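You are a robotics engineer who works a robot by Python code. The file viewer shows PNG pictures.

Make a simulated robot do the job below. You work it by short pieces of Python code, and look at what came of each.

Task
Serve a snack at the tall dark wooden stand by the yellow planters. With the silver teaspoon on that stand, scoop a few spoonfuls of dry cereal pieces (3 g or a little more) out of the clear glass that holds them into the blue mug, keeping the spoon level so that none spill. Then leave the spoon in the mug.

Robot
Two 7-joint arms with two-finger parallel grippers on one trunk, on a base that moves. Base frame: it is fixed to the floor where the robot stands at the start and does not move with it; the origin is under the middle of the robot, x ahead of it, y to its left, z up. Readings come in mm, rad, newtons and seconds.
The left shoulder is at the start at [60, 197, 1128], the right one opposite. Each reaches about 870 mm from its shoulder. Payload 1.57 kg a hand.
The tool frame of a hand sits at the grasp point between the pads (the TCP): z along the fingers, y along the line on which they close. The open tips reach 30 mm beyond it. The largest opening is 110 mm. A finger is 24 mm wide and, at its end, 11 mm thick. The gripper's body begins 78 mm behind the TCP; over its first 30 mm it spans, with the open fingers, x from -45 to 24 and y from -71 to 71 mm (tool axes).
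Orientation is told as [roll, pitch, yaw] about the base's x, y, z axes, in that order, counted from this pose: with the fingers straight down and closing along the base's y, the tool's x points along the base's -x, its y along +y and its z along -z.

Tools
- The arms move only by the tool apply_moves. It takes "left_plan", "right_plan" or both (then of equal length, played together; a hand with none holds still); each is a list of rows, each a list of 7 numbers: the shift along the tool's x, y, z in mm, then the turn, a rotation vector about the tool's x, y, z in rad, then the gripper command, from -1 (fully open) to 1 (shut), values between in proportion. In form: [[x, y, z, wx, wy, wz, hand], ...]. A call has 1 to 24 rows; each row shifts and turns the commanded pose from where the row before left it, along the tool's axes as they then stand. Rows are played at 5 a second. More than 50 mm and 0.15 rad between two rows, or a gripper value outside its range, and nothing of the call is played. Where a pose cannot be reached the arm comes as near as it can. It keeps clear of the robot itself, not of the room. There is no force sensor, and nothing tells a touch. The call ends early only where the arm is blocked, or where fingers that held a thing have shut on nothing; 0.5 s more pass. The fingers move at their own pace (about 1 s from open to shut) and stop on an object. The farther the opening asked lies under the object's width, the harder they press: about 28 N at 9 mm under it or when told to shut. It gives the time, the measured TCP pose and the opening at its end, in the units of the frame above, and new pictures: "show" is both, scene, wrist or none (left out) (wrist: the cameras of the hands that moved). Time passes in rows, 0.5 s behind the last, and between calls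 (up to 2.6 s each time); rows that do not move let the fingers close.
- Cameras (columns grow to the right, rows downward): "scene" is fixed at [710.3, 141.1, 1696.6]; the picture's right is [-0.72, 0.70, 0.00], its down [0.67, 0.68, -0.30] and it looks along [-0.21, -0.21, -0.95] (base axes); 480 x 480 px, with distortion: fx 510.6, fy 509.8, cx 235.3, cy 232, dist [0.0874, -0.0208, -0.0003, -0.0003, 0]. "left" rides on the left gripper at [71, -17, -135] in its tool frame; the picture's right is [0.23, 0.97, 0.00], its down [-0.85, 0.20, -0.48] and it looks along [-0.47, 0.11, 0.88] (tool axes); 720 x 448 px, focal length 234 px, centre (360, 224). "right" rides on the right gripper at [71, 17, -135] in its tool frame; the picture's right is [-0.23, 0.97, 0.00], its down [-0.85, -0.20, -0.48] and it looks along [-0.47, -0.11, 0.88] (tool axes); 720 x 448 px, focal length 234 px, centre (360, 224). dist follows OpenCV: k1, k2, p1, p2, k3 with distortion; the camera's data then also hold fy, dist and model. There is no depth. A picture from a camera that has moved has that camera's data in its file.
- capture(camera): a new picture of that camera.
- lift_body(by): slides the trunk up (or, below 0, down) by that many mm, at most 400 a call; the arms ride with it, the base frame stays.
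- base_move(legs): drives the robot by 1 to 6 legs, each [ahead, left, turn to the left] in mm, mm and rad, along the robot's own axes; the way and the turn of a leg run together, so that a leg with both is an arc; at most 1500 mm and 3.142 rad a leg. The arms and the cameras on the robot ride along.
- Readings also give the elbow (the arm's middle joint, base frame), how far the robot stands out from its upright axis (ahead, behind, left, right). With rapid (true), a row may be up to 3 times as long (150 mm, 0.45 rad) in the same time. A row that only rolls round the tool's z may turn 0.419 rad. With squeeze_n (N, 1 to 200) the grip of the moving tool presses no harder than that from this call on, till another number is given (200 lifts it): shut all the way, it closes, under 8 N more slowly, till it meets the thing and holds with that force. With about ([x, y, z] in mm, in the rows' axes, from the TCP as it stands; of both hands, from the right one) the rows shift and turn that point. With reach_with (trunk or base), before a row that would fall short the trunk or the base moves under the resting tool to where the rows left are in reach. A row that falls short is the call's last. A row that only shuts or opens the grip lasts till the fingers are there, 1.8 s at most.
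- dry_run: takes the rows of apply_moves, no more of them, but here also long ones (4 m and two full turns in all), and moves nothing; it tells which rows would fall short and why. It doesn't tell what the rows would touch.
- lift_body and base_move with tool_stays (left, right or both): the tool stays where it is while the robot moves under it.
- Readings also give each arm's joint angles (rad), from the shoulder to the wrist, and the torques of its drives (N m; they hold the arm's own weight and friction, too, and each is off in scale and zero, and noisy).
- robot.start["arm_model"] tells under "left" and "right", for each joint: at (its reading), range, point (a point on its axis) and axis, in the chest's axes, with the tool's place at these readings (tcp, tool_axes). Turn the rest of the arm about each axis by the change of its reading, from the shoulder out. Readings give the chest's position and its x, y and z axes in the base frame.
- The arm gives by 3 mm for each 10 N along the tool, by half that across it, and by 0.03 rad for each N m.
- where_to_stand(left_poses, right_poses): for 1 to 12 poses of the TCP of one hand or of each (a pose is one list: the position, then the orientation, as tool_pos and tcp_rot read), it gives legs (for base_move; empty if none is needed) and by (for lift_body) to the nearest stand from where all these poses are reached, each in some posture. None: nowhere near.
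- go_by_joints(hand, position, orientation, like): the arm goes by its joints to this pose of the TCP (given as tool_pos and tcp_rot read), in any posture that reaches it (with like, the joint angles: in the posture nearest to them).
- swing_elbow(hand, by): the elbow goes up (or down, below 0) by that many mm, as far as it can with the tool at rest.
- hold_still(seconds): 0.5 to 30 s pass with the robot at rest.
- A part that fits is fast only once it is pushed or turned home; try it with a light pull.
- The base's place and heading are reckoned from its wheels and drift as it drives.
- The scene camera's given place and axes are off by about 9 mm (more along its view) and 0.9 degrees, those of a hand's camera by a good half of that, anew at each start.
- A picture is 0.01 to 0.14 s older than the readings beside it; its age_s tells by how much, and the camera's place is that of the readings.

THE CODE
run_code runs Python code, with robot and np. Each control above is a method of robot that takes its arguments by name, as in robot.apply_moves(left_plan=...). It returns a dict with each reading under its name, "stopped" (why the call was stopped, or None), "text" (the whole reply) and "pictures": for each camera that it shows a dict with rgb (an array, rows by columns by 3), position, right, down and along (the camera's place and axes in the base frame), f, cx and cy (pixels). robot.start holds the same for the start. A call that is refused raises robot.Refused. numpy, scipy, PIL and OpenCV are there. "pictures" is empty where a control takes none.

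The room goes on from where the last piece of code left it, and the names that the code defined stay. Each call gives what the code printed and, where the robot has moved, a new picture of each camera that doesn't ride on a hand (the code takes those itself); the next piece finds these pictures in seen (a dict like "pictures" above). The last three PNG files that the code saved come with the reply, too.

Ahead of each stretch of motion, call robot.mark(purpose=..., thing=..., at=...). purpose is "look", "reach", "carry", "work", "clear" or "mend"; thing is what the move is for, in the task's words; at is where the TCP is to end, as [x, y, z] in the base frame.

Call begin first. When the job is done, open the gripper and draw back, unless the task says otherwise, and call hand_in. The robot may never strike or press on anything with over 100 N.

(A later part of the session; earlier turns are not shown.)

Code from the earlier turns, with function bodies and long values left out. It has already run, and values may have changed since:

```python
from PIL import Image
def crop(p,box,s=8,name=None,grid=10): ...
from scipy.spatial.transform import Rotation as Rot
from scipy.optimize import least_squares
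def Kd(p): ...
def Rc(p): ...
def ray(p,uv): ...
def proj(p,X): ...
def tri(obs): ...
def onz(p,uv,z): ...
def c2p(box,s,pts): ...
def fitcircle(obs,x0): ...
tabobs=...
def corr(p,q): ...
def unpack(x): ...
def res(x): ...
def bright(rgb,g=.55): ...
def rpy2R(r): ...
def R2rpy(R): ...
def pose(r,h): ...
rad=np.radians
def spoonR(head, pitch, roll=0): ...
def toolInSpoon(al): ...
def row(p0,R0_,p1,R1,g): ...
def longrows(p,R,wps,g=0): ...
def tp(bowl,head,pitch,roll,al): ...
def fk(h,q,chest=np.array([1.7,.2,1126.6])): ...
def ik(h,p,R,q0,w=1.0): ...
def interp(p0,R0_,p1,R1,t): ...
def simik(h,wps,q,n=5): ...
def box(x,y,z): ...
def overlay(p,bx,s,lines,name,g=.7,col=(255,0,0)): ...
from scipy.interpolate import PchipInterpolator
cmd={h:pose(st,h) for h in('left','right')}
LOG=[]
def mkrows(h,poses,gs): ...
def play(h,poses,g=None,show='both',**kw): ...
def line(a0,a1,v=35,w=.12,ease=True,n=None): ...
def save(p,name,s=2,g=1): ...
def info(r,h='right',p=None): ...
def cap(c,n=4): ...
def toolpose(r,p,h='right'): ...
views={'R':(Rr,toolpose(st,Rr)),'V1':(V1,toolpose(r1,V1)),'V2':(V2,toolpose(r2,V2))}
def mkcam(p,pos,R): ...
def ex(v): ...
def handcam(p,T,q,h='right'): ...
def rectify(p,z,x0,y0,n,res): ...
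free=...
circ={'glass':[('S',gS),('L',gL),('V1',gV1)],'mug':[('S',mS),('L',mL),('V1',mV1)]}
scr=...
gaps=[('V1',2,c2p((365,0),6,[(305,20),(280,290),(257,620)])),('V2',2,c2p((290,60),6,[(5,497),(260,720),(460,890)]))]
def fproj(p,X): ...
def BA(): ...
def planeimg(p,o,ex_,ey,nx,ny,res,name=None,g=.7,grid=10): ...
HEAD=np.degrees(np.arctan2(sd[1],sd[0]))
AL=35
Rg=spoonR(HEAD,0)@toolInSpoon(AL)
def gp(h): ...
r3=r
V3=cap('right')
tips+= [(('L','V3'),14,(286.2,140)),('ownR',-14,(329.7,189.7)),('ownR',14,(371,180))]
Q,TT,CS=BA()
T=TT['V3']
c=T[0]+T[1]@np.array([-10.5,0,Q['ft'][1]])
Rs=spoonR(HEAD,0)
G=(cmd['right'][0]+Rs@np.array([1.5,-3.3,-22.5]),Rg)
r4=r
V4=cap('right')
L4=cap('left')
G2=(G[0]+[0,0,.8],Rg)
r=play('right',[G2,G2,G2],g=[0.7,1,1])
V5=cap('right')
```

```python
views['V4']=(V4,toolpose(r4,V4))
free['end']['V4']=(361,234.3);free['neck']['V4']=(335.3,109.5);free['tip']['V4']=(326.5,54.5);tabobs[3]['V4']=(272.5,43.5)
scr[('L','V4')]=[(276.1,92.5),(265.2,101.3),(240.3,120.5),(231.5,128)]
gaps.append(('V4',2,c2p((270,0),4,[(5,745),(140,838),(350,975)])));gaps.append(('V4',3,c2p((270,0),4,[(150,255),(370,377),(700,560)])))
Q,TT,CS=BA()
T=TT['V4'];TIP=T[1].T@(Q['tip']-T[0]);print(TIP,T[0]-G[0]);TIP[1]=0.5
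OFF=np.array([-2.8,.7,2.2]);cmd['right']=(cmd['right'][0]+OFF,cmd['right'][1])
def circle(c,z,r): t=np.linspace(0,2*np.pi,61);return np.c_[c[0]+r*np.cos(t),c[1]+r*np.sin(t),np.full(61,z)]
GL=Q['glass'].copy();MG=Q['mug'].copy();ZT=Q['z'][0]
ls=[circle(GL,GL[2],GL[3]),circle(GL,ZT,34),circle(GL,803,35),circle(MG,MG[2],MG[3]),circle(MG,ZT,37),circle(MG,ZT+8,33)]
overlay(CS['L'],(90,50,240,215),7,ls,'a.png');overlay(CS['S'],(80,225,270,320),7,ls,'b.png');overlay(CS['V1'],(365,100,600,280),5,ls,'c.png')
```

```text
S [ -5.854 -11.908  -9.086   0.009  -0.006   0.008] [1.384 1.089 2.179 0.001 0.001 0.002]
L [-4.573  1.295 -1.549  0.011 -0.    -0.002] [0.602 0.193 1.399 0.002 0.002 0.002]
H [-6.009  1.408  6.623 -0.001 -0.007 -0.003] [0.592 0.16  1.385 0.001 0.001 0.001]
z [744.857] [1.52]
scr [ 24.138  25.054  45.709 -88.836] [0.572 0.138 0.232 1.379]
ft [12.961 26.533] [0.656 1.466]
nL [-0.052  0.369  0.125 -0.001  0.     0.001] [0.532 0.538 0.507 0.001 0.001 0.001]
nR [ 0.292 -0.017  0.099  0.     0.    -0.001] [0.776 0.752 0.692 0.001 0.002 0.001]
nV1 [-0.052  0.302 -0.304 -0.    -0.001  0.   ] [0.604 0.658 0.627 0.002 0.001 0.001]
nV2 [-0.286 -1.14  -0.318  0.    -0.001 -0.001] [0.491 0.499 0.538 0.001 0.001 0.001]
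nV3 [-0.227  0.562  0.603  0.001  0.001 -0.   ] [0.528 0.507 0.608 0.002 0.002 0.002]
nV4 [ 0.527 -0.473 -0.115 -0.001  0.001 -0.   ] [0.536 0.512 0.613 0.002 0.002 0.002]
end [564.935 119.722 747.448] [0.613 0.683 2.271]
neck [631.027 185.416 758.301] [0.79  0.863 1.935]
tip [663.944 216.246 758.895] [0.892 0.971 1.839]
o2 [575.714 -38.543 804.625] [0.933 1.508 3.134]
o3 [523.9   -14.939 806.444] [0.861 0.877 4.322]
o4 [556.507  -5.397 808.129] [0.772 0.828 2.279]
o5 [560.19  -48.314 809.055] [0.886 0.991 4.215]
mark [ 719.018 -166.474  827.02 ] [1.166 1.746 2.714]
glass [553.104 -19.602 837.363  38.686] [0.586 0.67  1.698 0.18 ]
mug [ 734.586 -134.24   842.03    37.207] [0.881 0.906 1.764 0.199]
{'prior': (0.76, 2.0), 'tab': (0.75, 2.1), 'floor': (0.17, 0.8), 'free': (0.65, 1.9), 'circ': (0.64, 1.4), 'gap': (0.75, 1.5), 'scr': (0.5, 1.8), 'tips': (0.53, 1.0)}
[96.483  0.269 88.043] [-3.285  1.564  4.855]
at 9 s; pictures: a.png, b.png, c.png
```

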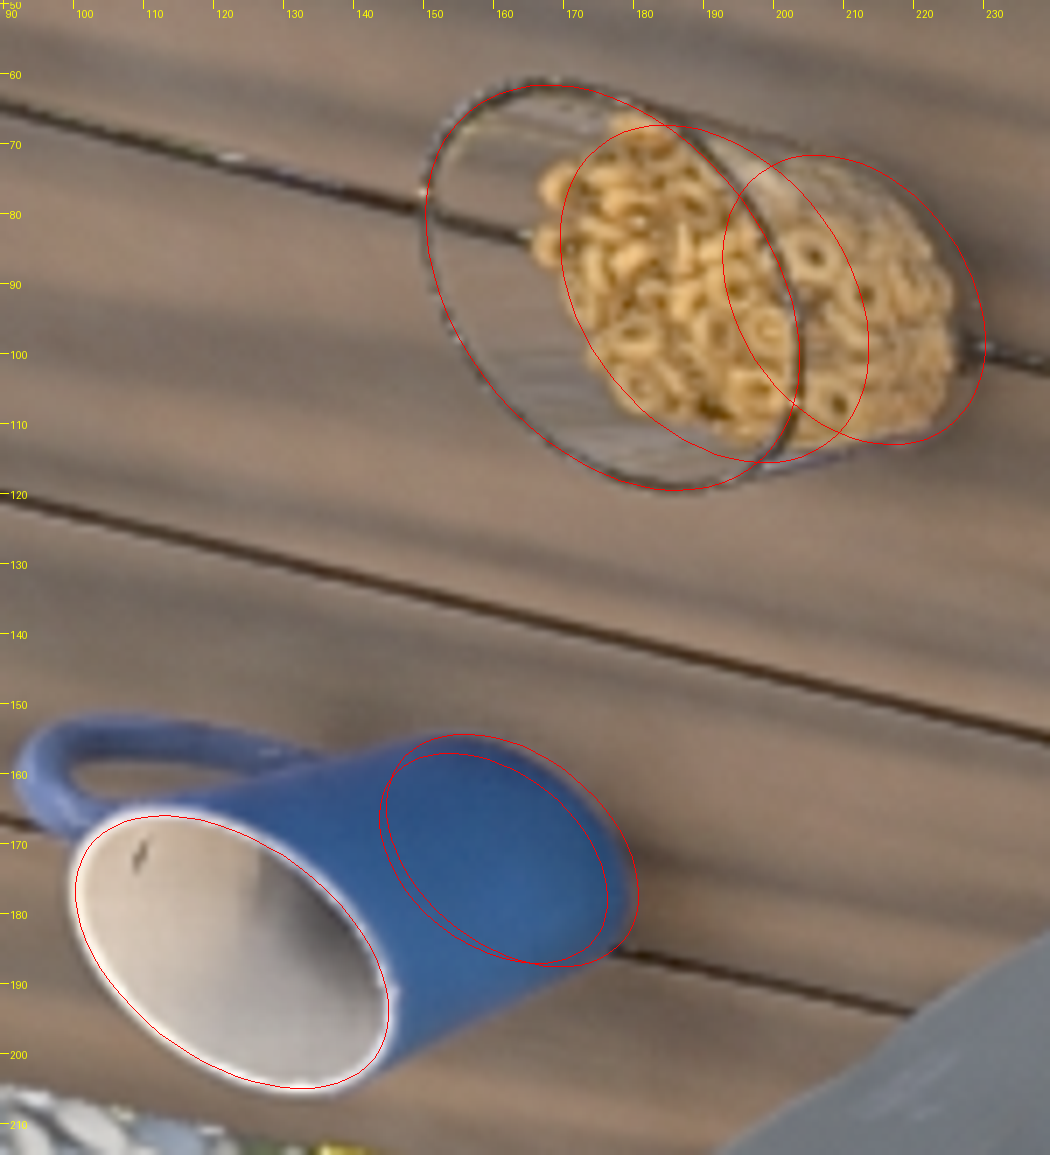

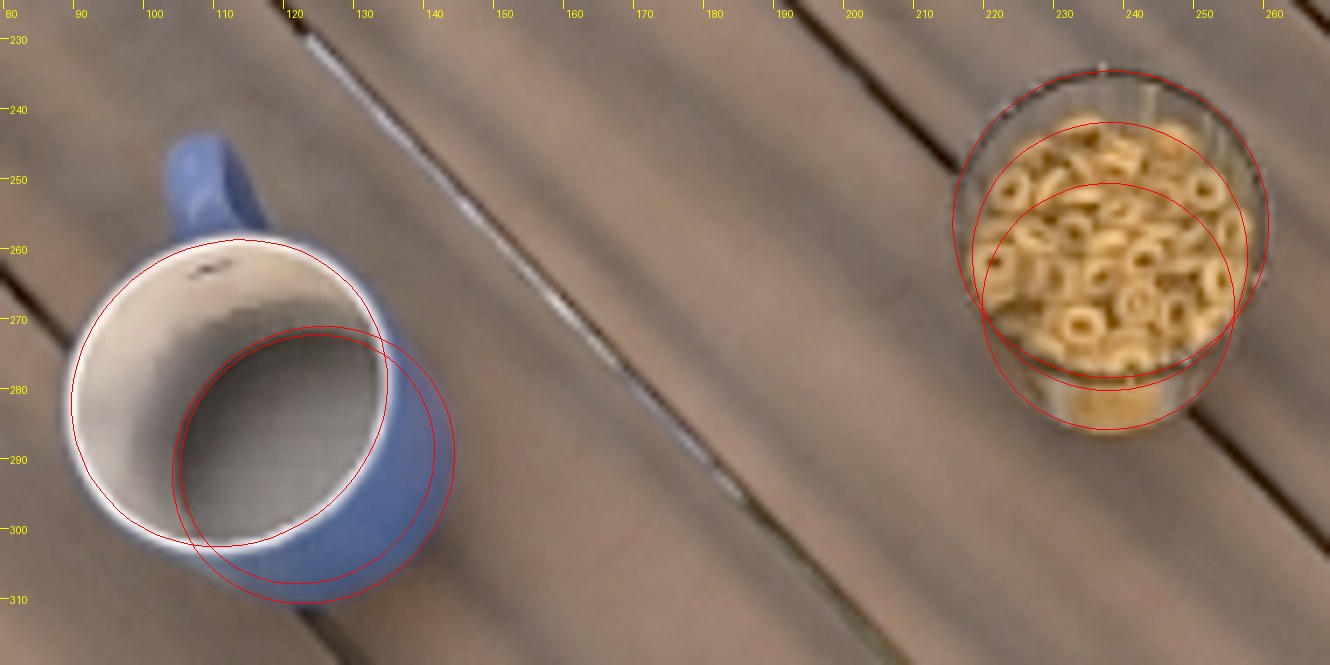

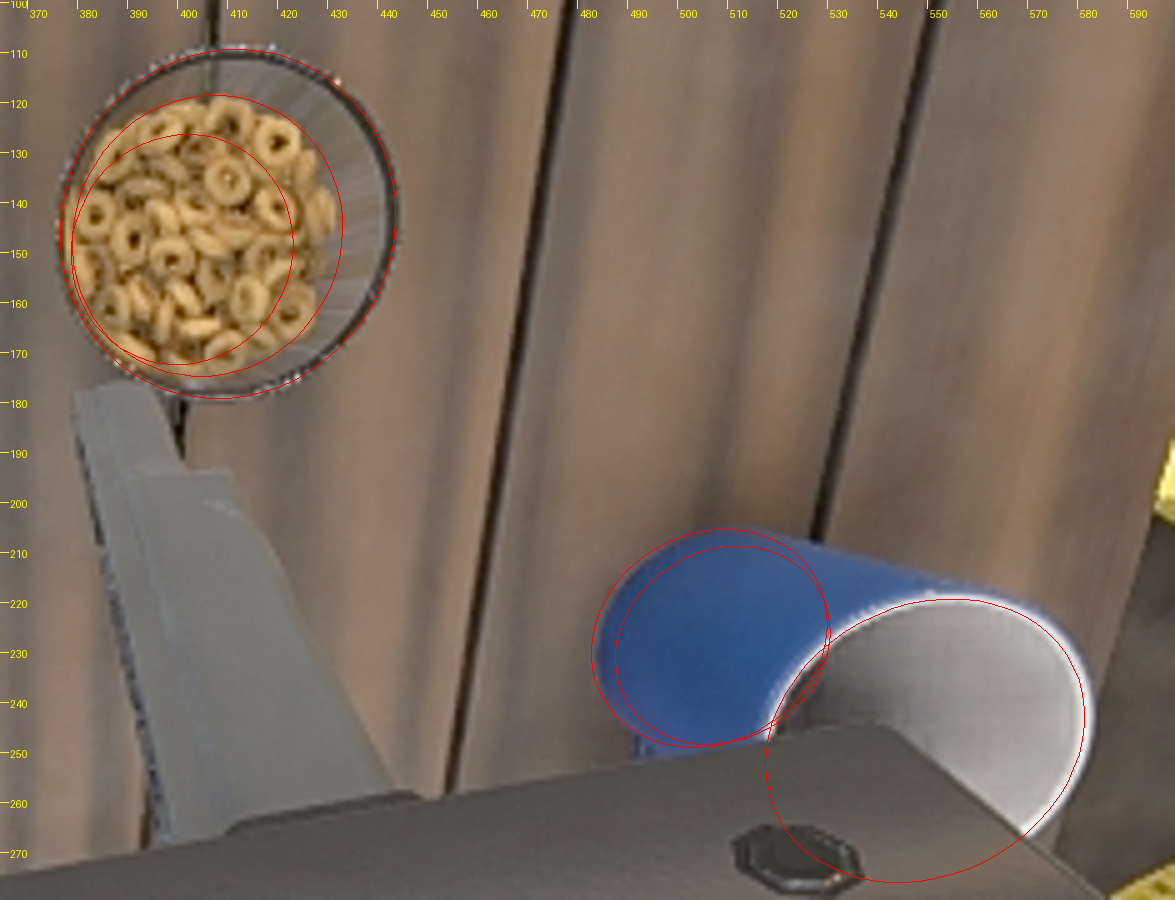

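```python
TS=toolInSpoon(AL)
def sp(k):
    Rt=spoonR(*k[3:6])@TS;return np.array(k[:3],float)-Rt@TIP,Rt
def unsp(T):
    return np.r_[T[0]+T[1]@TIP,Rot.from_matrix(T[1]@TS.T).as_euler('ZYX',degrees=True)]
def spline(keys):
    t=np.cumsum([k[0] for k in keys]);f=PchipInterpolator(t,np.array([k[1] for k in keys],float));return f(np.arange(1,t[-1]+1))
def at(c,head,w,z,pitch,roll=0,l=0):
    h=rad(head);return [c[0]+w*np.cos(h)-l*np.sin(h),c[1]+w*np.sin(h)+l*np.cos(h),z,head,pitch,roll]
# spoon model, origin at the tip
tt=np.linspace(0,2*np.pi,24,endpoint=False)
BOWL=np.vstack([np.c_[-22.5+22.5*k*np.cos(tt),13.3*k*np.sin(tt),-1-11*(1-k*k)+0*tt] for k in(1,.8,.5,.1)])
ss=np.linspace(-45,-138.5,32);HAND=np.vstack([np.c_[ss,y+0*ss,np.interp(ss,[-138.5,-45],[-14,-5])+dn] for y in(-4,4) for dn in(0,4)])
FING=np.array([[x,y*(15 if z>-5 else 20),z] for x in(-12,-6,0,6,12) for y in(-1,0,1) for z in np.arange(29,-80,-4)]+[[x,y,z] for x in(-45,-24,0,24) for y in(-55,-28,0,28,55) for z in(-78,-100,-130)],float)
def cupdist(X,c,ztop,rin_top,rin_bot,th=4):
    r=np.hypot(X[:,0]-c[0],X[:,1]-c[1]);ri=np.interp(X[:,2],[ZT,ztop],[rin_bot,rin_top])
    dr=np.abs(r-ri-th/2)-th/2;dz=X[:,2]-ztop
    return np.where(dz>0,np.hypot(np.maximum(dr,0),dz),dr).min()
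def clear(ks,pr=True):
    out=[]
    for k in ks:
        Rs=spoonR(*k[3:6]);p,Rt=sp(k);parts=[k[:3]+BOWL@Rs.T,k[:3]+HAND@Rs.T,p+FING@Rt.T]
        out.append([min(cupdist(X,GL,838.5,36.3,31),cupdist(X,MG,843,35,33)) for X in parts])
    out=np.array(out)
    if pr:
        for k,o in zip(ks,out): print(np.round(k,1),o.round(1))
    return out
def steps(ks,T0=None):
    ps=[T0 or cmd['right']]+[sp(k) for k in ks];rw=np.array([row(*a,*b,1) for a,b in zip(ps,ps[1:])]);return np.linalg.norm(rw[:,:3],axis=1).max(),np.linalg.norm(rw[:,3:6],axis=1).max()
HS=70
k0=unsp(cmd['right']);print(k0)
A_=at(GL,HS,-12,845,62)
go=spline([(0,k0),(2,k0+[0,0,35,0,0,0]),(3,[650,185,868,48,8,0]),(4,[585,55,885,62,38,0]),(3,at(GL,HS,-8,865,58)),(2,A_)])
clear(go);print(steps(go))
def scoop(dz=0,l=0,H=None):
    H=H or HS
    return [(3,at(GL,H,-14,812+dz,66,0,l)),(4,at(GL,H,-4,794+dz,64,0,l)),(4,at(GL,H,11,786+dz,58,0,l*.7)),(3,at(GL,H,23,786+dz,51,0,l*.4)),(3,at(GL,H,30,794+dz,43)),(3,at(GL,H,32,808+dz,33)),(3,at(GL,H,33,826,20)),(3,at(GL,H,32,845,6)),(3,at(GL,H,24,860,1))]
sc=spline([(0,A_)]+scoop());clear(sc);print(steps(sc,sp(A_)))
```

```text
[664.811 215.012 757.139  44.459   0.      0.   ]
[664.8 215.  773.1  44.5   0.    0. ] [180.9  99.6   7.5]
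[664.8 215.  792.1  44.5   0.    0. ] [179.8  98.5  11.4]
[662.6 210.5 819.2  45.    1.2   0. ] [173.1  91.2  40.2]
[657.1 199.4 849.5  46.3   4.2   0. ] [160.   76.2  74.5]
[650. 185. 868.  48.   8.   0.] [147.4  68.1  73.6]
[638.2 161.8 874.9  50.6  13.5   0. ] [126.1  63.8  65. ]
[620.5 127.3 880.3  54.4  21.4   0. ] [97.5 73.6 73.7]
[601.3  89.2 883.8  58.4  30.1   0. ] [70.  73.2 94.9]
[585.  55. 885.  62.  38.   0.] [ 52.7  70.3 110.8]
[570.3  21.3 881.6  65.4  45.7   0. ] [ 42.6  76.2 116.8]
[556.9 -10.9 873.8  68.6  53.1   0. ] [ 44.3  69.7 118.2]
[550.4 -27.1 865.   70.   58.    0. ] [ 34.3  62.  116. ]
[549.4 -29.8 855.8  70.   60.7   0. ] [ 25.5  54.1 109.2]
[549.  -30.9 845.   70.   62.    0. ] [16.2 43.9 99.5]
(np.float64(40.3152083885769), np.float64(0.16725484236100935))
[548.5 -32.2 831.8  70.   64.    0. ] [ 7.1 31.5 87.8]
[548.3 -32.7 820.4  70.   65.4   0. ] [ 1.2 20.7 77.4]
[548.3 -32.8 812.   70.   66.    0. ] [ 0.3 12.6 69.4]
[548.7 -31.8 806.   70.   65.8   0. ] [ 0.7  6.5 63.3]
[549.5 -29.5 801.1  70.   65.4   0. ] [ 2.7  2.7 57.8]
[550.6 -26.4 797.1  70.   64.7   0. ] [ 5.4  3.1 53. ]
[551.7 -23.4 794.   70.   64.    0. ] [ 8.2  3.4 48.9]
[552.9 -20.3 791.2  70.   63.    0. ] [10.8  4.  45.1]
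[554.2 -16.7 788.6  70.   61.5   0. ] [13.8  3.9 41.1]
[555.5 -13.  786.7  70.   59.8   0. ] [16.8  4.2 37.6]
[556.9  -9.3 786.   70.   58.    0. ] [19.9  4.8 35. ]
[558.3  -5.3 786.   70.   55.9   0. ] [18.9  5.4 32.9]
[559.8  -1.3 786.   70.   53.5   0. ] [14.7  5.5 30.4]
[561.   2. 786.  70.  51.   0.] [11.1  4.7 27.6]
[562.    4.7 787.3  70.   48.5   0. ] [ 8.2  4.4 26. ]
[562.8   7.1 790.4  70.   45.8   0. ] [ 5.9  4.6 26. ]
[563.4   8.6 794.   70.   43.    0. ] [ 4.4  4.3 26.2]
[563.7   9.4 798.   70.   39.9   0. ] [ 3.7  3.8 26.8]
[563.9  10.  802.8  70.   36.6   0. ] [ 3.3  3.8 27.9]
[564.   10.5 808.   70.   33.    0. ] [ 3.1  3.9 29.2]
[564.2  10.9 813.6  70.   29.    0. ] [ 2.9  3.8 30.5]
[564.3  11.3 819.8  70.   24.5   0. ] [ 2.8  4.3 31.6]
[564.4  11.4 826.   70.   20.    0. ] [ 2.9  4.6 32.7]
[564.3  11.3 832.4  70.   14.9   0. ] [ 3.3  4.7 33.4]
[564.2  11.  839.   70.    9.7   0. ] [ 3.9  4.9 33.8]
[564.   10.5 845.   70.    6.    0. ] [ 7.1  6.4 34.8]
[563.5   9.1 850.4  70.    3.6   0. ] [12.4  9.  36.9]
[562.6   6.4 855.4  70.    1.8   0. ] [18.  11.9 40.4]
[561.3   3.  860.   70.    1.    0. ] [23.7 15.8 45.2]
(np.float64(12.05844459168816), np.float64(0.09069260528701166))
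at 9 s; pictures: none, as the robot has not moved
```

```python
A_=at(GL,HS,-8,835,63)
go=spline([(0,k0),(2,k0+[0,0,35,0,0,0]),(3,[650,185,868,48,8,0]),(5,[585,55,885,62,38,0]),(4,at(GL,HS,-5,862,58)),(2,A_)])
print(clear(go,False).min(0),steps(go))
print(robot.dry_run(right_plan=mkrows('right',[sp(k) for k in go],[1]*len(go)))['text'])
robot.mark(purpose='carry',thing='silver teaspoon to the clear glass',at=[float(v) for v in sp(A_)[0]])
r=play('right',[sp(k) for k in go],g=1)
def look(r,n=4):
    global Vc,Lc,Sc,Tc
    v=cap('right',n);Tc=toolpose(r,v);Vc=handcam(v,Tc,Q['H'])
    l=cap('left',n);Lc=dict(CS['L']);Lc['rgb']=l['rgb'];Lc['position']=CS['L']['position']+[0,0,-623-r['trunk travel left (down, up)'][0]]
    Sc=dict(CS['S']);Sc['rgb']=cap('scene',n)['rgb']
    k=unsp(Tc);print('spoon',k.round(1),'cmd',unsp(cmd['right']).round(1),'trunk',r['trunk travel left (down, up)'],'tq',r['right_joint torques'])
    rim=k[:3]+np.r_[BOWL[:24],BOWL[:1]]@spoonR(*k[3:]).T
    return [rim,circle(GL,GL[2],GL[3]),circle(MG,MG[2],MG[3])]
ls=look(r);r6=r;V6=Vc;L6=Lc;S6=Sc
overlay(Vc,(240,0,440,200),5,ls,'a.png');overlay(Lc,(90,20,290,200),5,ls,'b.png')
```

```text
[12.494 34.472  7.511] (np.float64(39.565674169401404), np.float64(0.12985361378814603))
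every row is in reach
t 13.7 pos [535.  -67.6 958.1] err [0.1 0.6 0.1] [0.001 0.003 0.   ] open 7.9 q [-0.51  0.94 -0.15  1.11 -0.23  1.44  2.39] None
spoon [550.  -26.  834.1  70.2  63.    0.2] cmd [550.4 -27.1 835.   70.   63.    0. ] trunk [-623.0, 367.0] tq [-0.15, -17.5, -1.68, -5.86, -0.56, 0.51, -0.08]
at 14 s; pictures: scene, a.png, b.png
```

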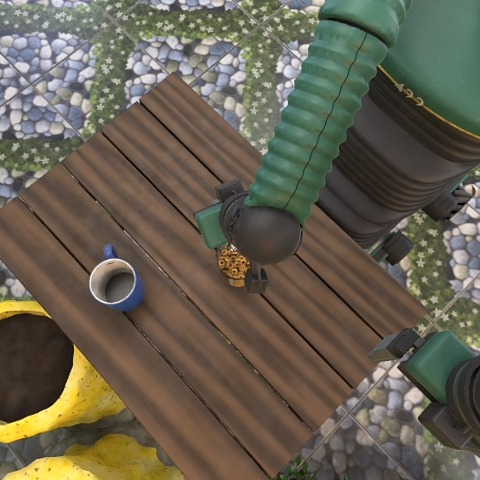

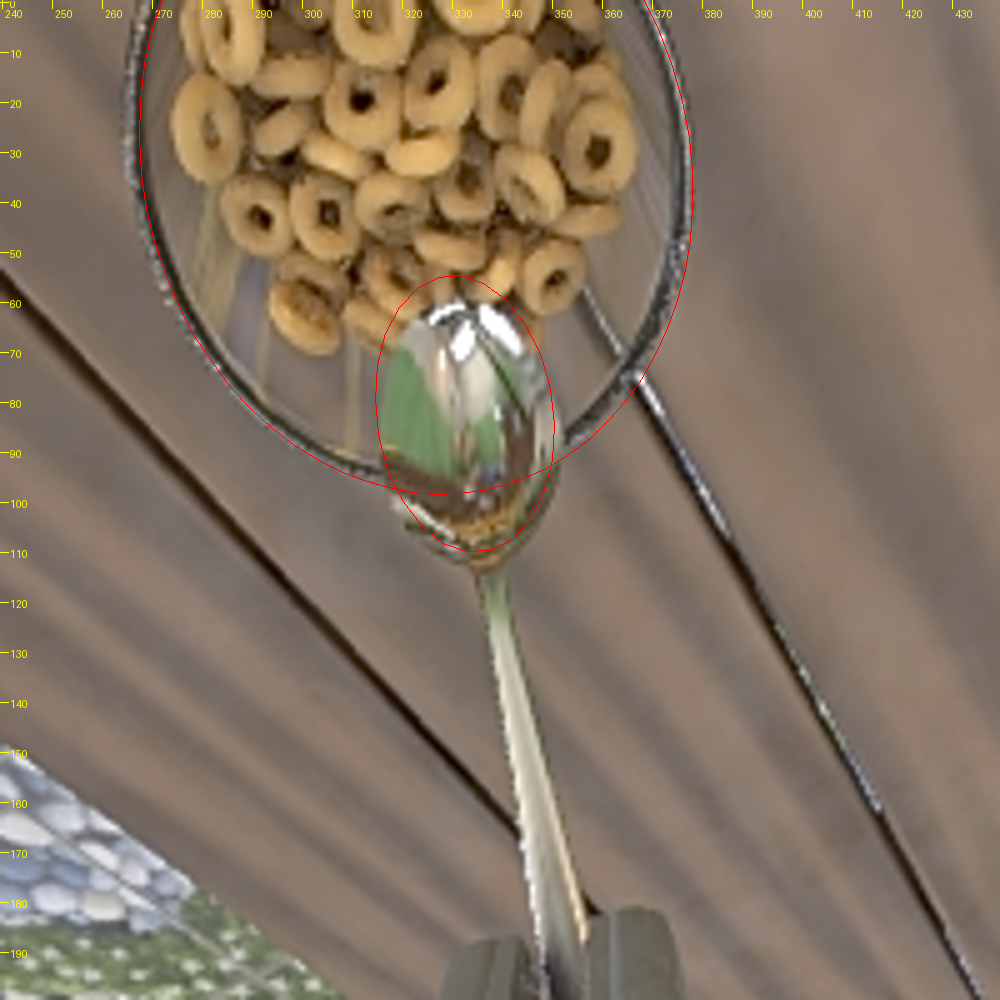

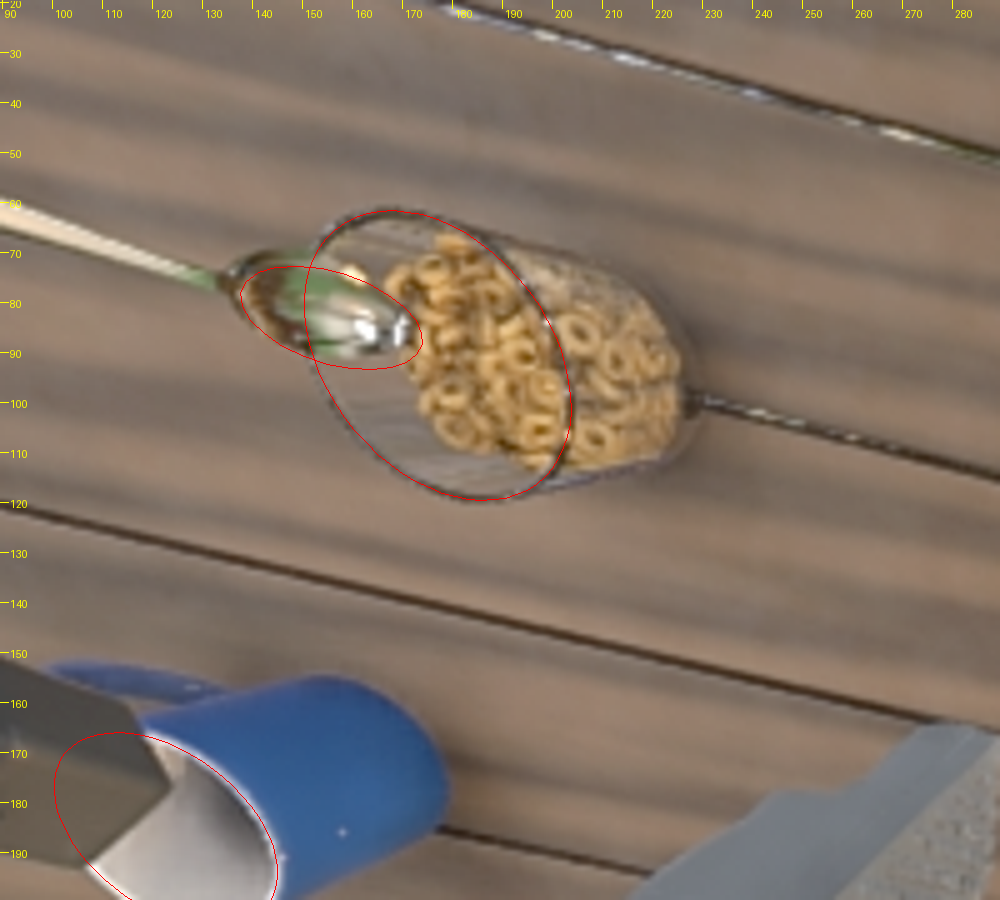

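```python
views['V6']=(V6,Tc)
gV6=c2p((240,0),5,[(134,60),(134,170),(160,300),(230,405),(340,467),(600,415),(655,335),(682,220),(675,100),(650,20)])
circ['glass'].append(('V6',gV6))
free['o5']['V6']=(359,29.5)
gaps.append(('V6',1,c2p((240,0),5,[(10,283),(250,543),(490,803)])));gaps.append(('V6',2,c2p((240,0),5,[(620,350),(790,652),(960,957)])))
Q,TT,CS=BA()
T=TT['V6']
for a,b in[((332,59.3),(170.8,86.3)),((337.3,114),(133.3,75.8))]:
    X,e=tri([(CS['V6'],a),(CS['L'],b)]);print(X,e,T[1].T@(X-T[0]))
print(TIP,TT['V4'][1].T@(Q['tip']-TT['V4'][0]),TT['V4'][1].T@(Q['neck']-TT['V4'][0]),T[0]-cmd['right'][0],Rot.from_matrix(T[1]@cmd['right'][1].T).as_rotvec())
planeimg(CS['V6'],np.array([510,-65,808.]),[0,1,0],[1,0,0],900,900,.1,'a.png',g=.9)
```

```text
S [ -6.428 -11.48   -9.953   0.009  -0.007   0.009] [1.35  1.078 1.905 0.001 0.001 0.002]
L [-4.665  1.304 -0.879  0.011 -0.    -0.002] [0.529 0.193 0.982 0.002 0.002 0.002]
H [-6.075  1.397  7.316 -0.001 -0.008 -0.004] [0.519 0.158 0.967 0.001 0.001 0.001]
z [744.263] [1.184]
scr [ 24.056  25.044  45.692 -88.187] [0.502 0.138 0.232 0.977]
ft [12.86 27.03] [0.607 1.187]
nL [-0.129  0.499  0.08  -0.002 -0.     0.001] [0.532 0.548 0.499 0.002 0.001 0.001]
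nR [ 0.331  0.09   0.019  0.     0.001 -0.   ] [0.776 0.745 0.688 0.001 0.002 0.001]
nV1 [-0.027  0.749 -0.247 -0.    -0.001  0.001] [0.548 0.642 0.617 0.002 0.001 0.001]
nV2 [-0.352 -1.162 -0.273  0.    -0.001 -0.001] [0.465 0.498 0.534 0.001 0.002 0.001]
nV3 [-0.311  0.503  0.606  0.001  0.    -0.   ] [0.51  0.505 0.603 0.002 0.002 0.002]
nV4 [ 0.42  -0.541 -0.051 -0.001  0.001 -0.   ] [0.517 0.511 0.61  0.002 0.002 0.002]
nV6 [ 0.368 -0.661  0.057 -0.     0.002 -0.001] [0.632 0.769 0.767 0.002 0.002 0.002]
end [565.006 119.804 747.172] [0.551 0.647 2.019]
neck [631.053 185.507 757.765] [0.746 0.841 1.684]
tip [663.959 216.351 758.316] [0.855 0.956 1.574]
o2 [575.826 -38.307 804.255] [0.877 1.487 2.956]
o3 [524.041 -14.633 806.215] [0.816 0.845 4.176]
o4 [556.596  -5.087 807.917] [0.716 0.798 2.012]
o5 [568.855 -49.102 758.759] [1.096 1.189 3.631]
mark [ 719.094 -166.096  826.723] [1.104 1.731 2.493]
glass [552.943 -19.1   837.547  38.6  ] [0.486 0.612 1.287 0.174]
mug [ 734.631 -133.798  841.753   37.202] [0.795 0.874 1.394 0.198]
{'prior': (0.76, 2.1), 'tab': (0.74, 1.8), 'floor': (0.17, 0.8), 'free': (2.4, 15.9), 'circ': (0.77, 2.7), 'gap': (0.74, 1.4), 'scr': (0.49, 1.8), 'tips': (0.53, 1.0)}
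[549.171 -35.015 826.64 ] [0.7, 0.7] [92.799  2.374 98.482]
[541.291 -48.986 875.484] [0.3, 0.3] [55.867 -0.402 62.826]
[96.483  0.5   88.043] [96.274  0.234 88.7  ] [59.01  -0.913 63.313] [ 0.243  0.39  -0.832] [0.    0.003 0.001]
at 14 s; pictures: a.png
```

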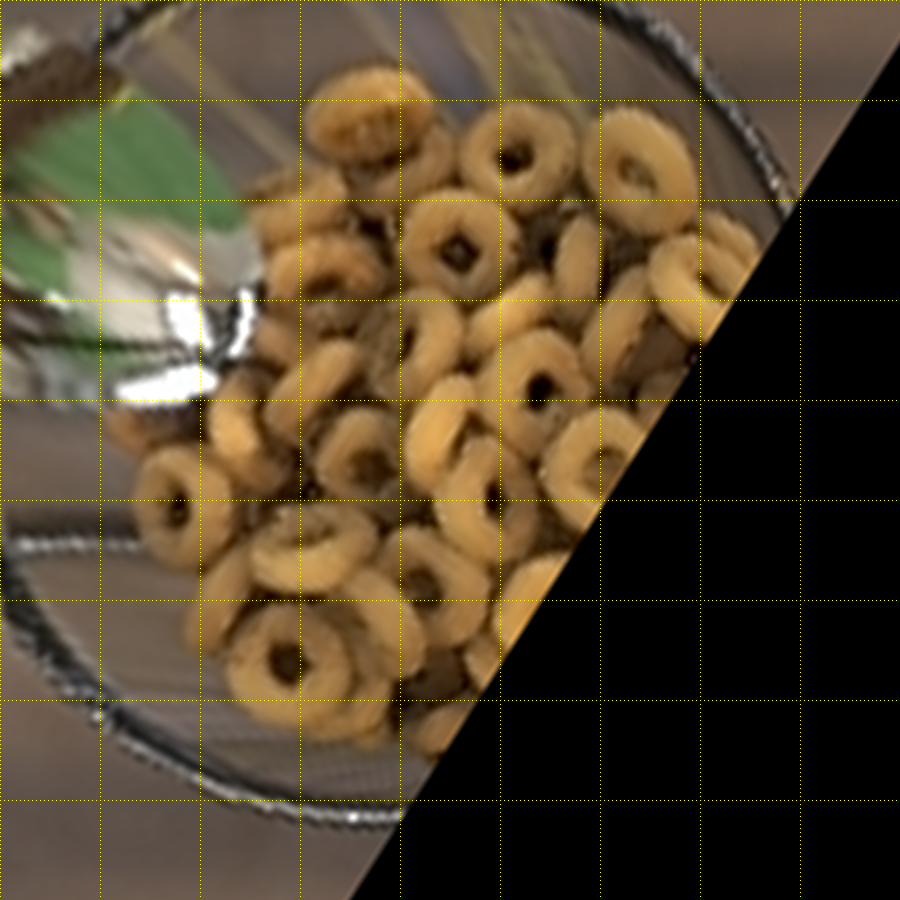

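```python
free['o2']['V6']=free['o5'].pop('V6')
import io,contextlib
with contextlib.redirect_stdout(io.StringIO()): Q,TT,CS=BA()
print(Q['glass'],Q['mug'],Q['z'],Q['H'],Q['o2'],TT['V6'][0]-cmd['right'][0])
GL=Q['glass'].copy();MG=Q['mug'].copy();ZT=Q['z'][0]
TIP0=TT['V4'][1].T@(Q['tip']-TT['V4'][0]);PIV=np.array([-6,0,23.5]);TS0=toolInSpoon(35)
def upd(uv):
    global TIP,TS
    f=lambda a: fproj(CS['ownR'],PIV+ex(a[0]*np.array([0,1,0])+a[1]*TS0[2])@(TIP0-PIV))[0]-fproj(CS['ownR'],TIP0)[0]+[326.5,54.5]-uv
    a=least_squares(f,[0,0]).x;D=ex(a[0]*np.array([0,1,0])+a[1]*TS0[2]);TIP=PIV+D@(TIP0-PIV);TS=TS0@D.T;print(np.degrees(a),TIP)
upd(np.array([329.5,59.3]))
k0=unsp(cmd['right']);print(k0)
def scoop(dz=0,l=0,H=None):
    H=H or HS
    return [(2,at(GL,H,-11,814+dz,66,0,l)),(5,at(GL,H,-3,795+dz,64,0,l)),(4,at(GL,H,11,787+dz,58,0,l*.7)),(3,at(GL,H,22,787+dz,51,0,l*.4)),(3,at(GL,H,29,795+dz,43)),(3,at(GL,H,31,809+dz,33)),(3,at(GL,H,32,827,20)),(3,at(GL,H,31,846,6)),(3,at(GL,H,23,861,1))]
sc=spline([(0,k0)]+scoop());print(clear(sc,False).min(0),steps(sc))
robot.mark(purpose='work',thing='scoop dry cereal pieces out of the clear glass',at=[float(v) for v in sp(sc[-1])[0]])
r=play('right',[sp(k) for k in sc[:12]],g=1)
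ls=look(r)
overlay(Vc,(240,0,440,200),5,ls,'a.png');overlay(Lc,(90,20,290,200),5,ls,'b.png')
```

```text
[552.958 -19.238 837.212  38.648] [ 734.541 -133.842  841.538   37.188] [744.074] [-6.184  1.407  7.418 -0.001 -0.008 -0.003] [576.145 -37.396 804.763] [ 0.34   0.344 -0.694]
[-2.389 -0.485] [93.381  1.286 92.943]
[549.383 -32.123 832.13   68.835  65.384  -1.049]
[ 3.263  4.071 28.33 ] (np.float64(10.201899638051938), np.float64(0.0906926052870117))
t 16.4 pos [538.7 -60.7 906.3] err [1.  0.  1.5] [ 0.002  0.002 -0.   ] open 7.9 q [-0.45  0.93 -0.1   1.25 -0.16  1.19  2.37] None
spoon [558.3  -4.3 787.2  70.2  55.8   0.3] cmd [558.   -5.3 787.   70.   55.9  -0. ] trunk [-623.0, 367.0] tq [0.37, -17.44, -0.81, -5.99, -0.17, 0.37, -0.05]
at 18 s; pictures: scene, a.png, b.png
```

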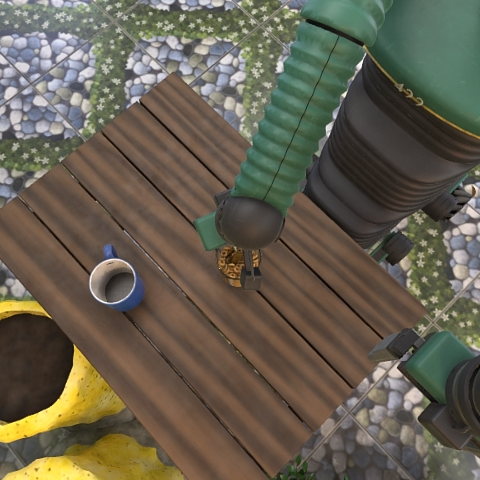

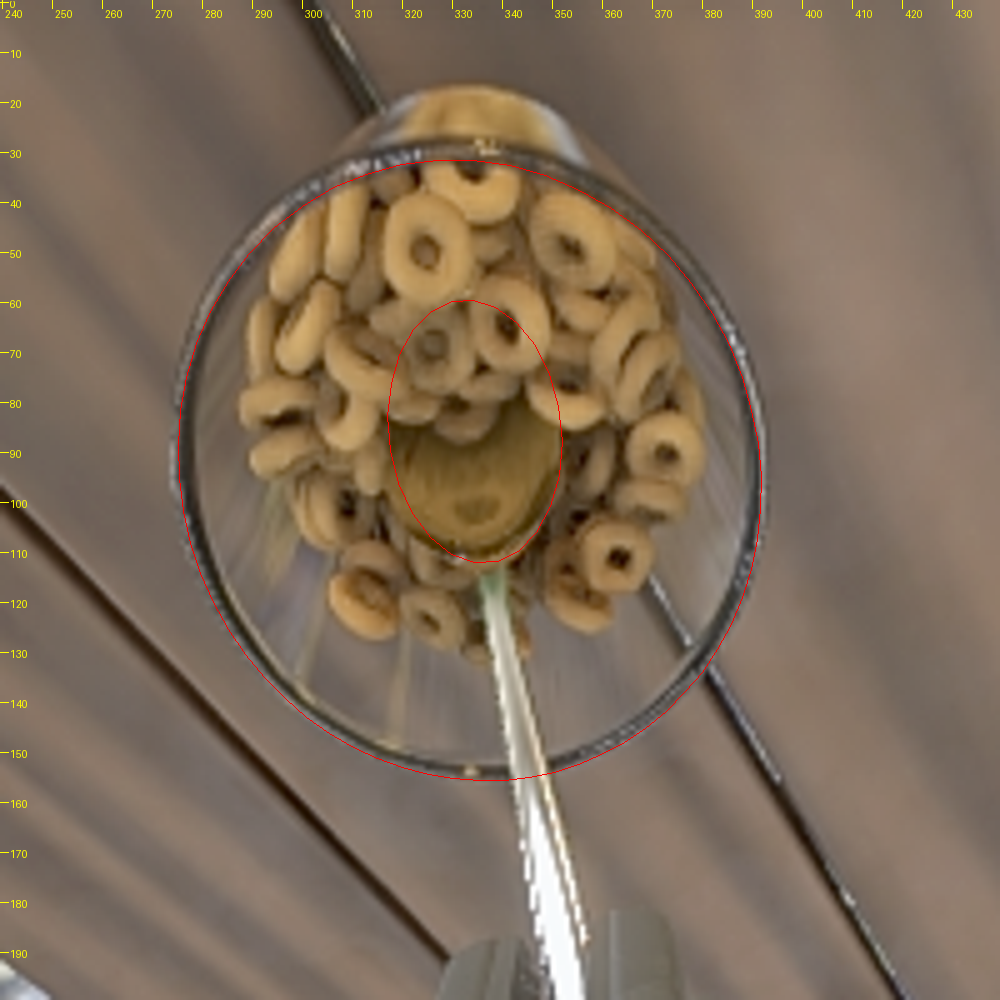

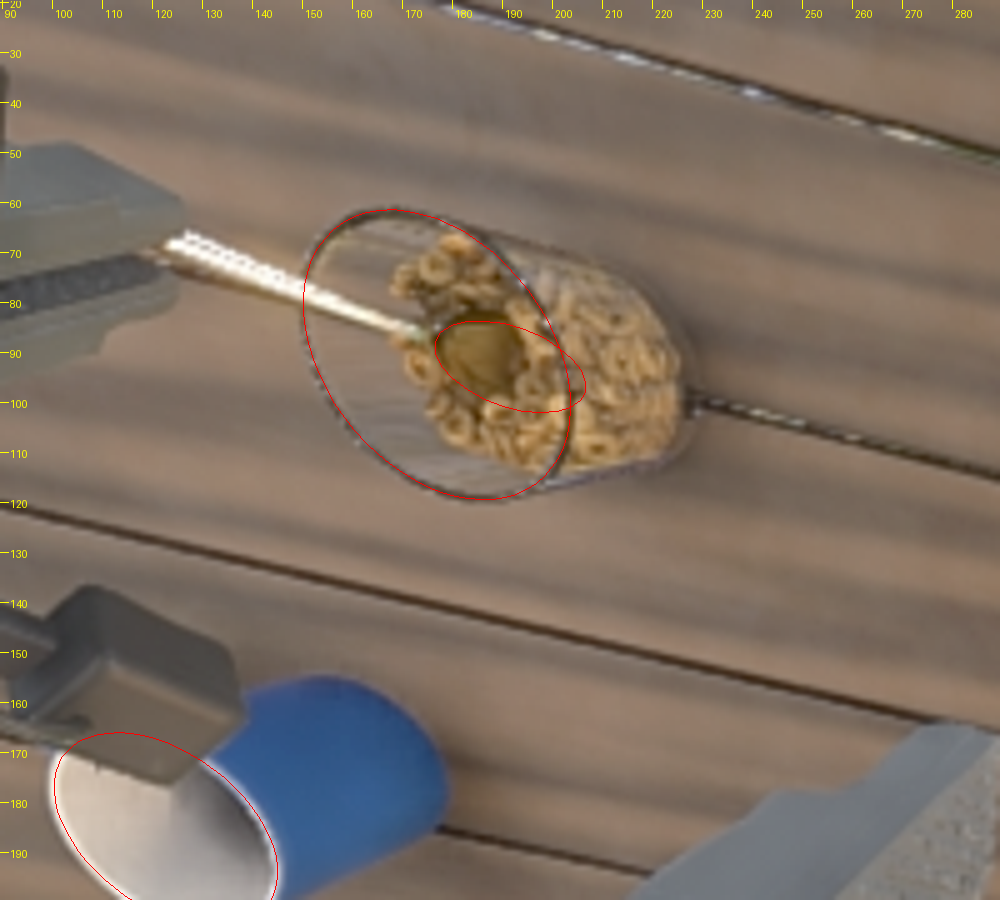

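```python
r=play('right',[sp(k) for k in sc[12:]],g=1)
ls=look(r)
overlay(Vc,(260,20,420,180),6,ls[1:],'a.png');overlay(Lc,(90,20,290,200),5,ls[1:],'b.png');overlay(Sc,(190,200,290,300),9,ls[1:],'c.png')
```

```text
t 24.7 pos [ 516.7 -121.7  881.1] err [ 0.6 -1.7  0.7] [ 0.005 -0.002 -0.003] open 7.9 q [0.68 0.87 0.67 1.92 0.36 0.42 1.35] None
spoon [561.1   1.6 861.4  69.9   0.7   0. ] cmd [560.8   2.4 861.   70.    1.    0. ] trunk [-623.0, 367.0] tq [0.07, -13.17, 4.48, -3.49, 0.45, 0.12, -0.06]
at 25 s; pictures: scene, a.png, b.png, c.png
```

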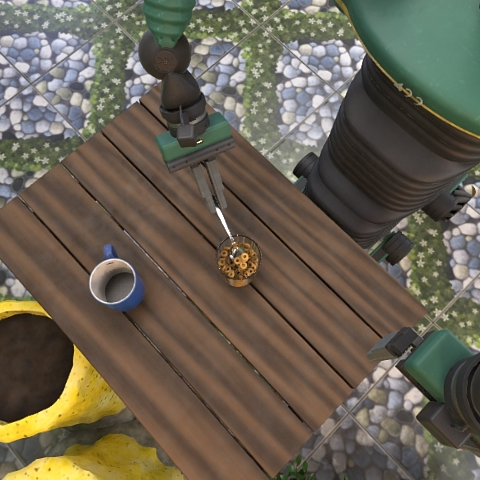

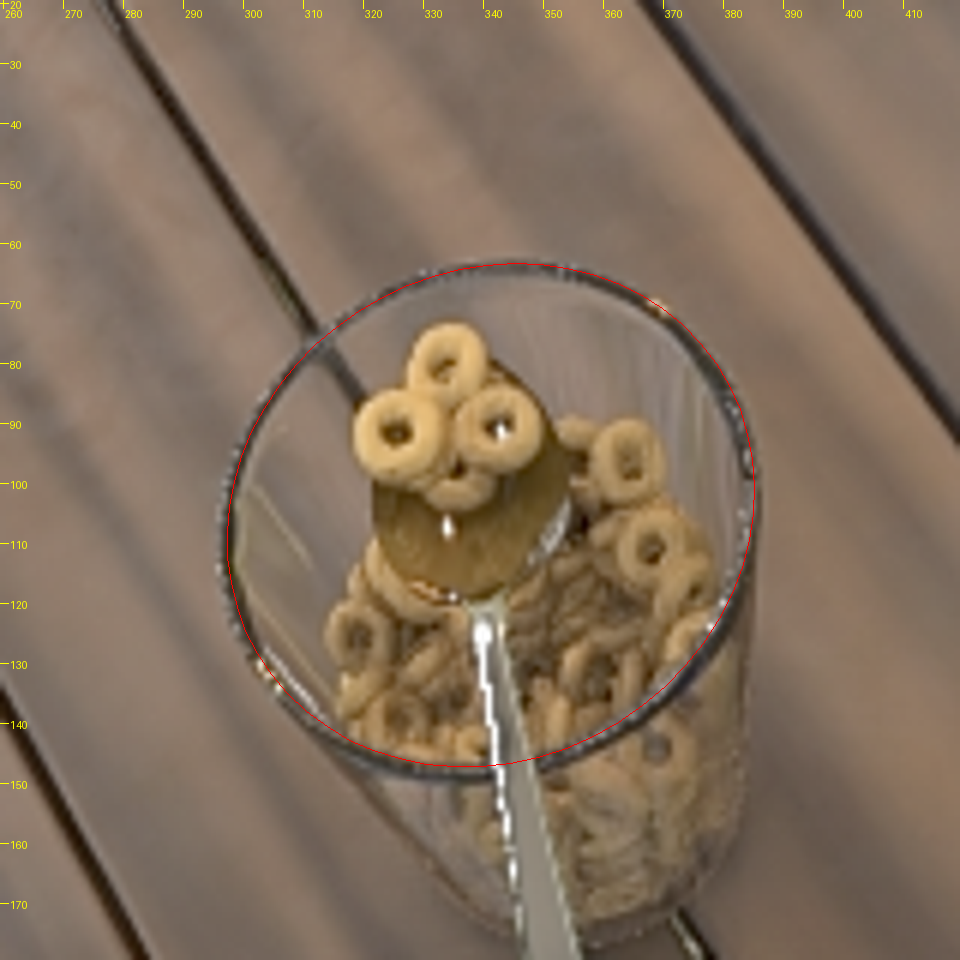

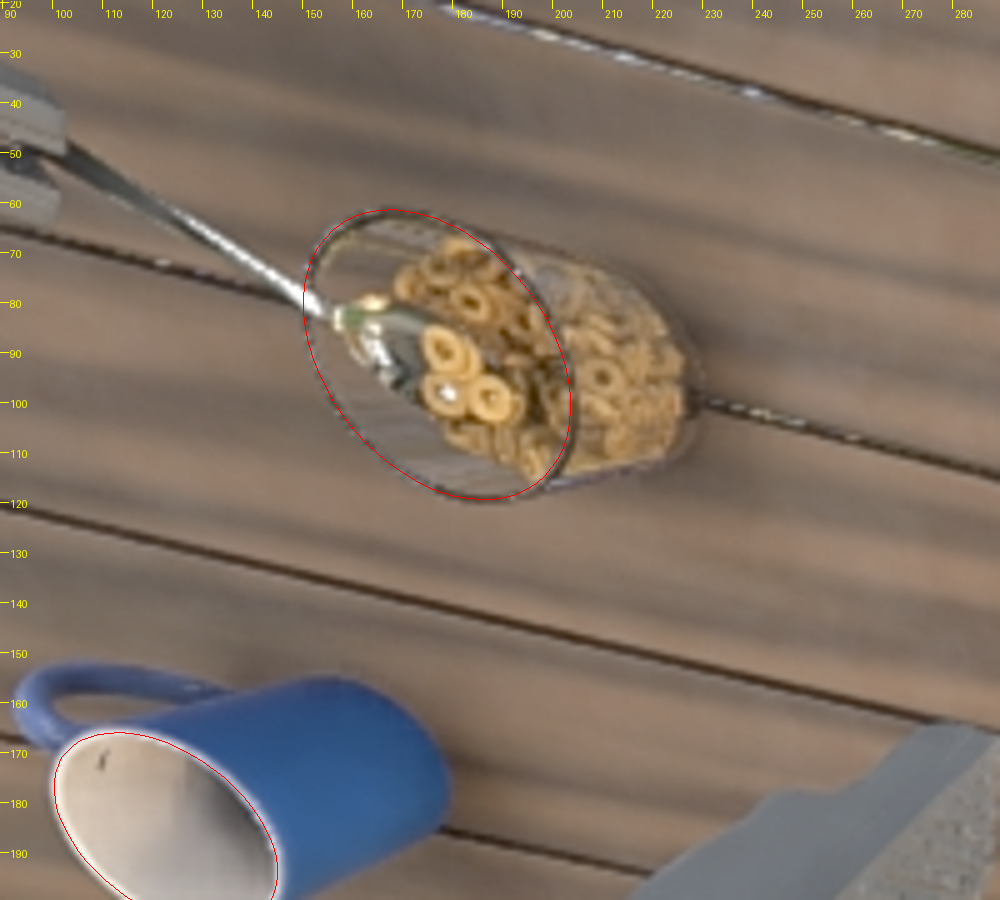

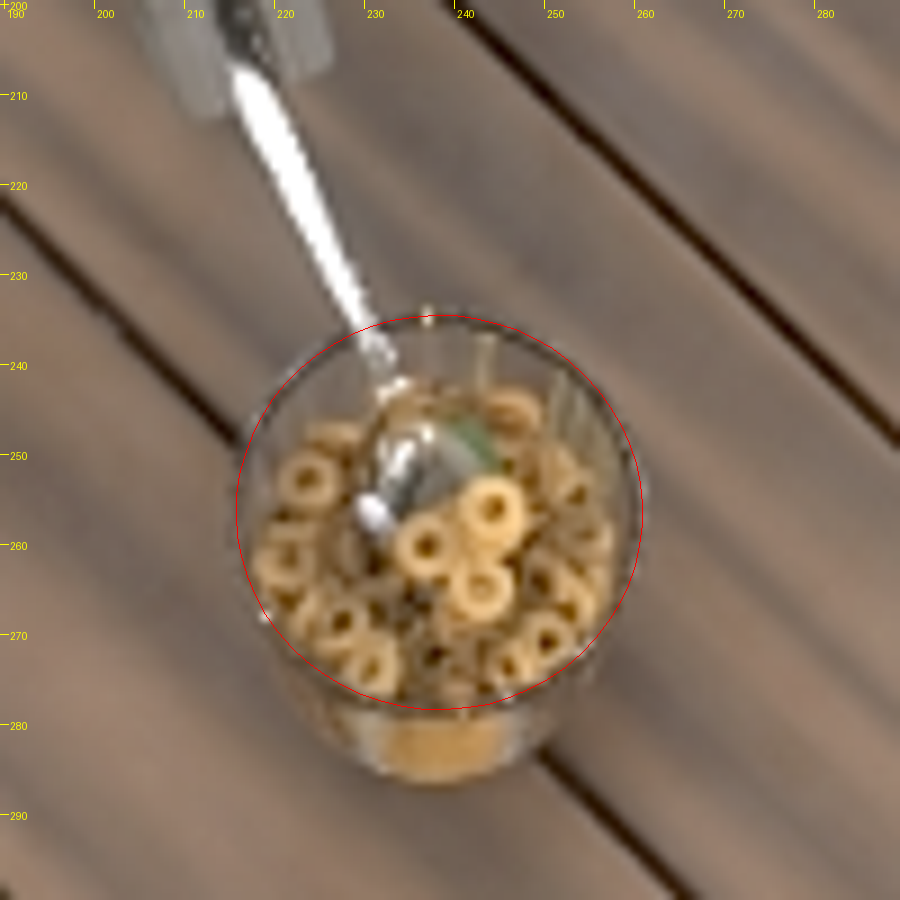

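```python
V7=Vc;L7=Lc;S7=Sc;T7=Tc;r7=r
v=cap('right')
ims=[crop(bright(p['rgb'],.8),(305,45,385,250),5) for p in (V5,V6,V7,v)]
Image.fromarray(np.hstack(ims)).save('a.png')
for a,b,c in[((340,120.5),(155,82.5),(232.8,241.5)),((325.5,91.5),(178,89),(244.5,256)),((343,91),(179,98),(237,260.2)),((334,80.5),(188,99),(243,265))]:
    X,e=tri([(V7,a),(L7,b),(S7,c)]);print(X,e,T7[1].T@(X-T7[0]))
NECK0=TT['V4'][1].T@(Q['neck']-TT['V4'][0]);print(NECK0)
```

```text
[544.787 -41.039 851.003] [0.8, 1.2, 0.9] [50.534  0.198 74.055]
[547.039 -10.182 848.486] [0.3, 0.1, 0.2] [72.946 -8.032 93.89 ]
[560.223 -14.328 842.865] [0.3, 0.3, 0.5] [70.01   5.782 98.702]
[558.6    -1.227 842.644] [0.3, 0.4, 0.6] [ 79.337  -0.143 105.928]
[58.935 -0.901 63.369]
at 25 s; pictures: a.png
```

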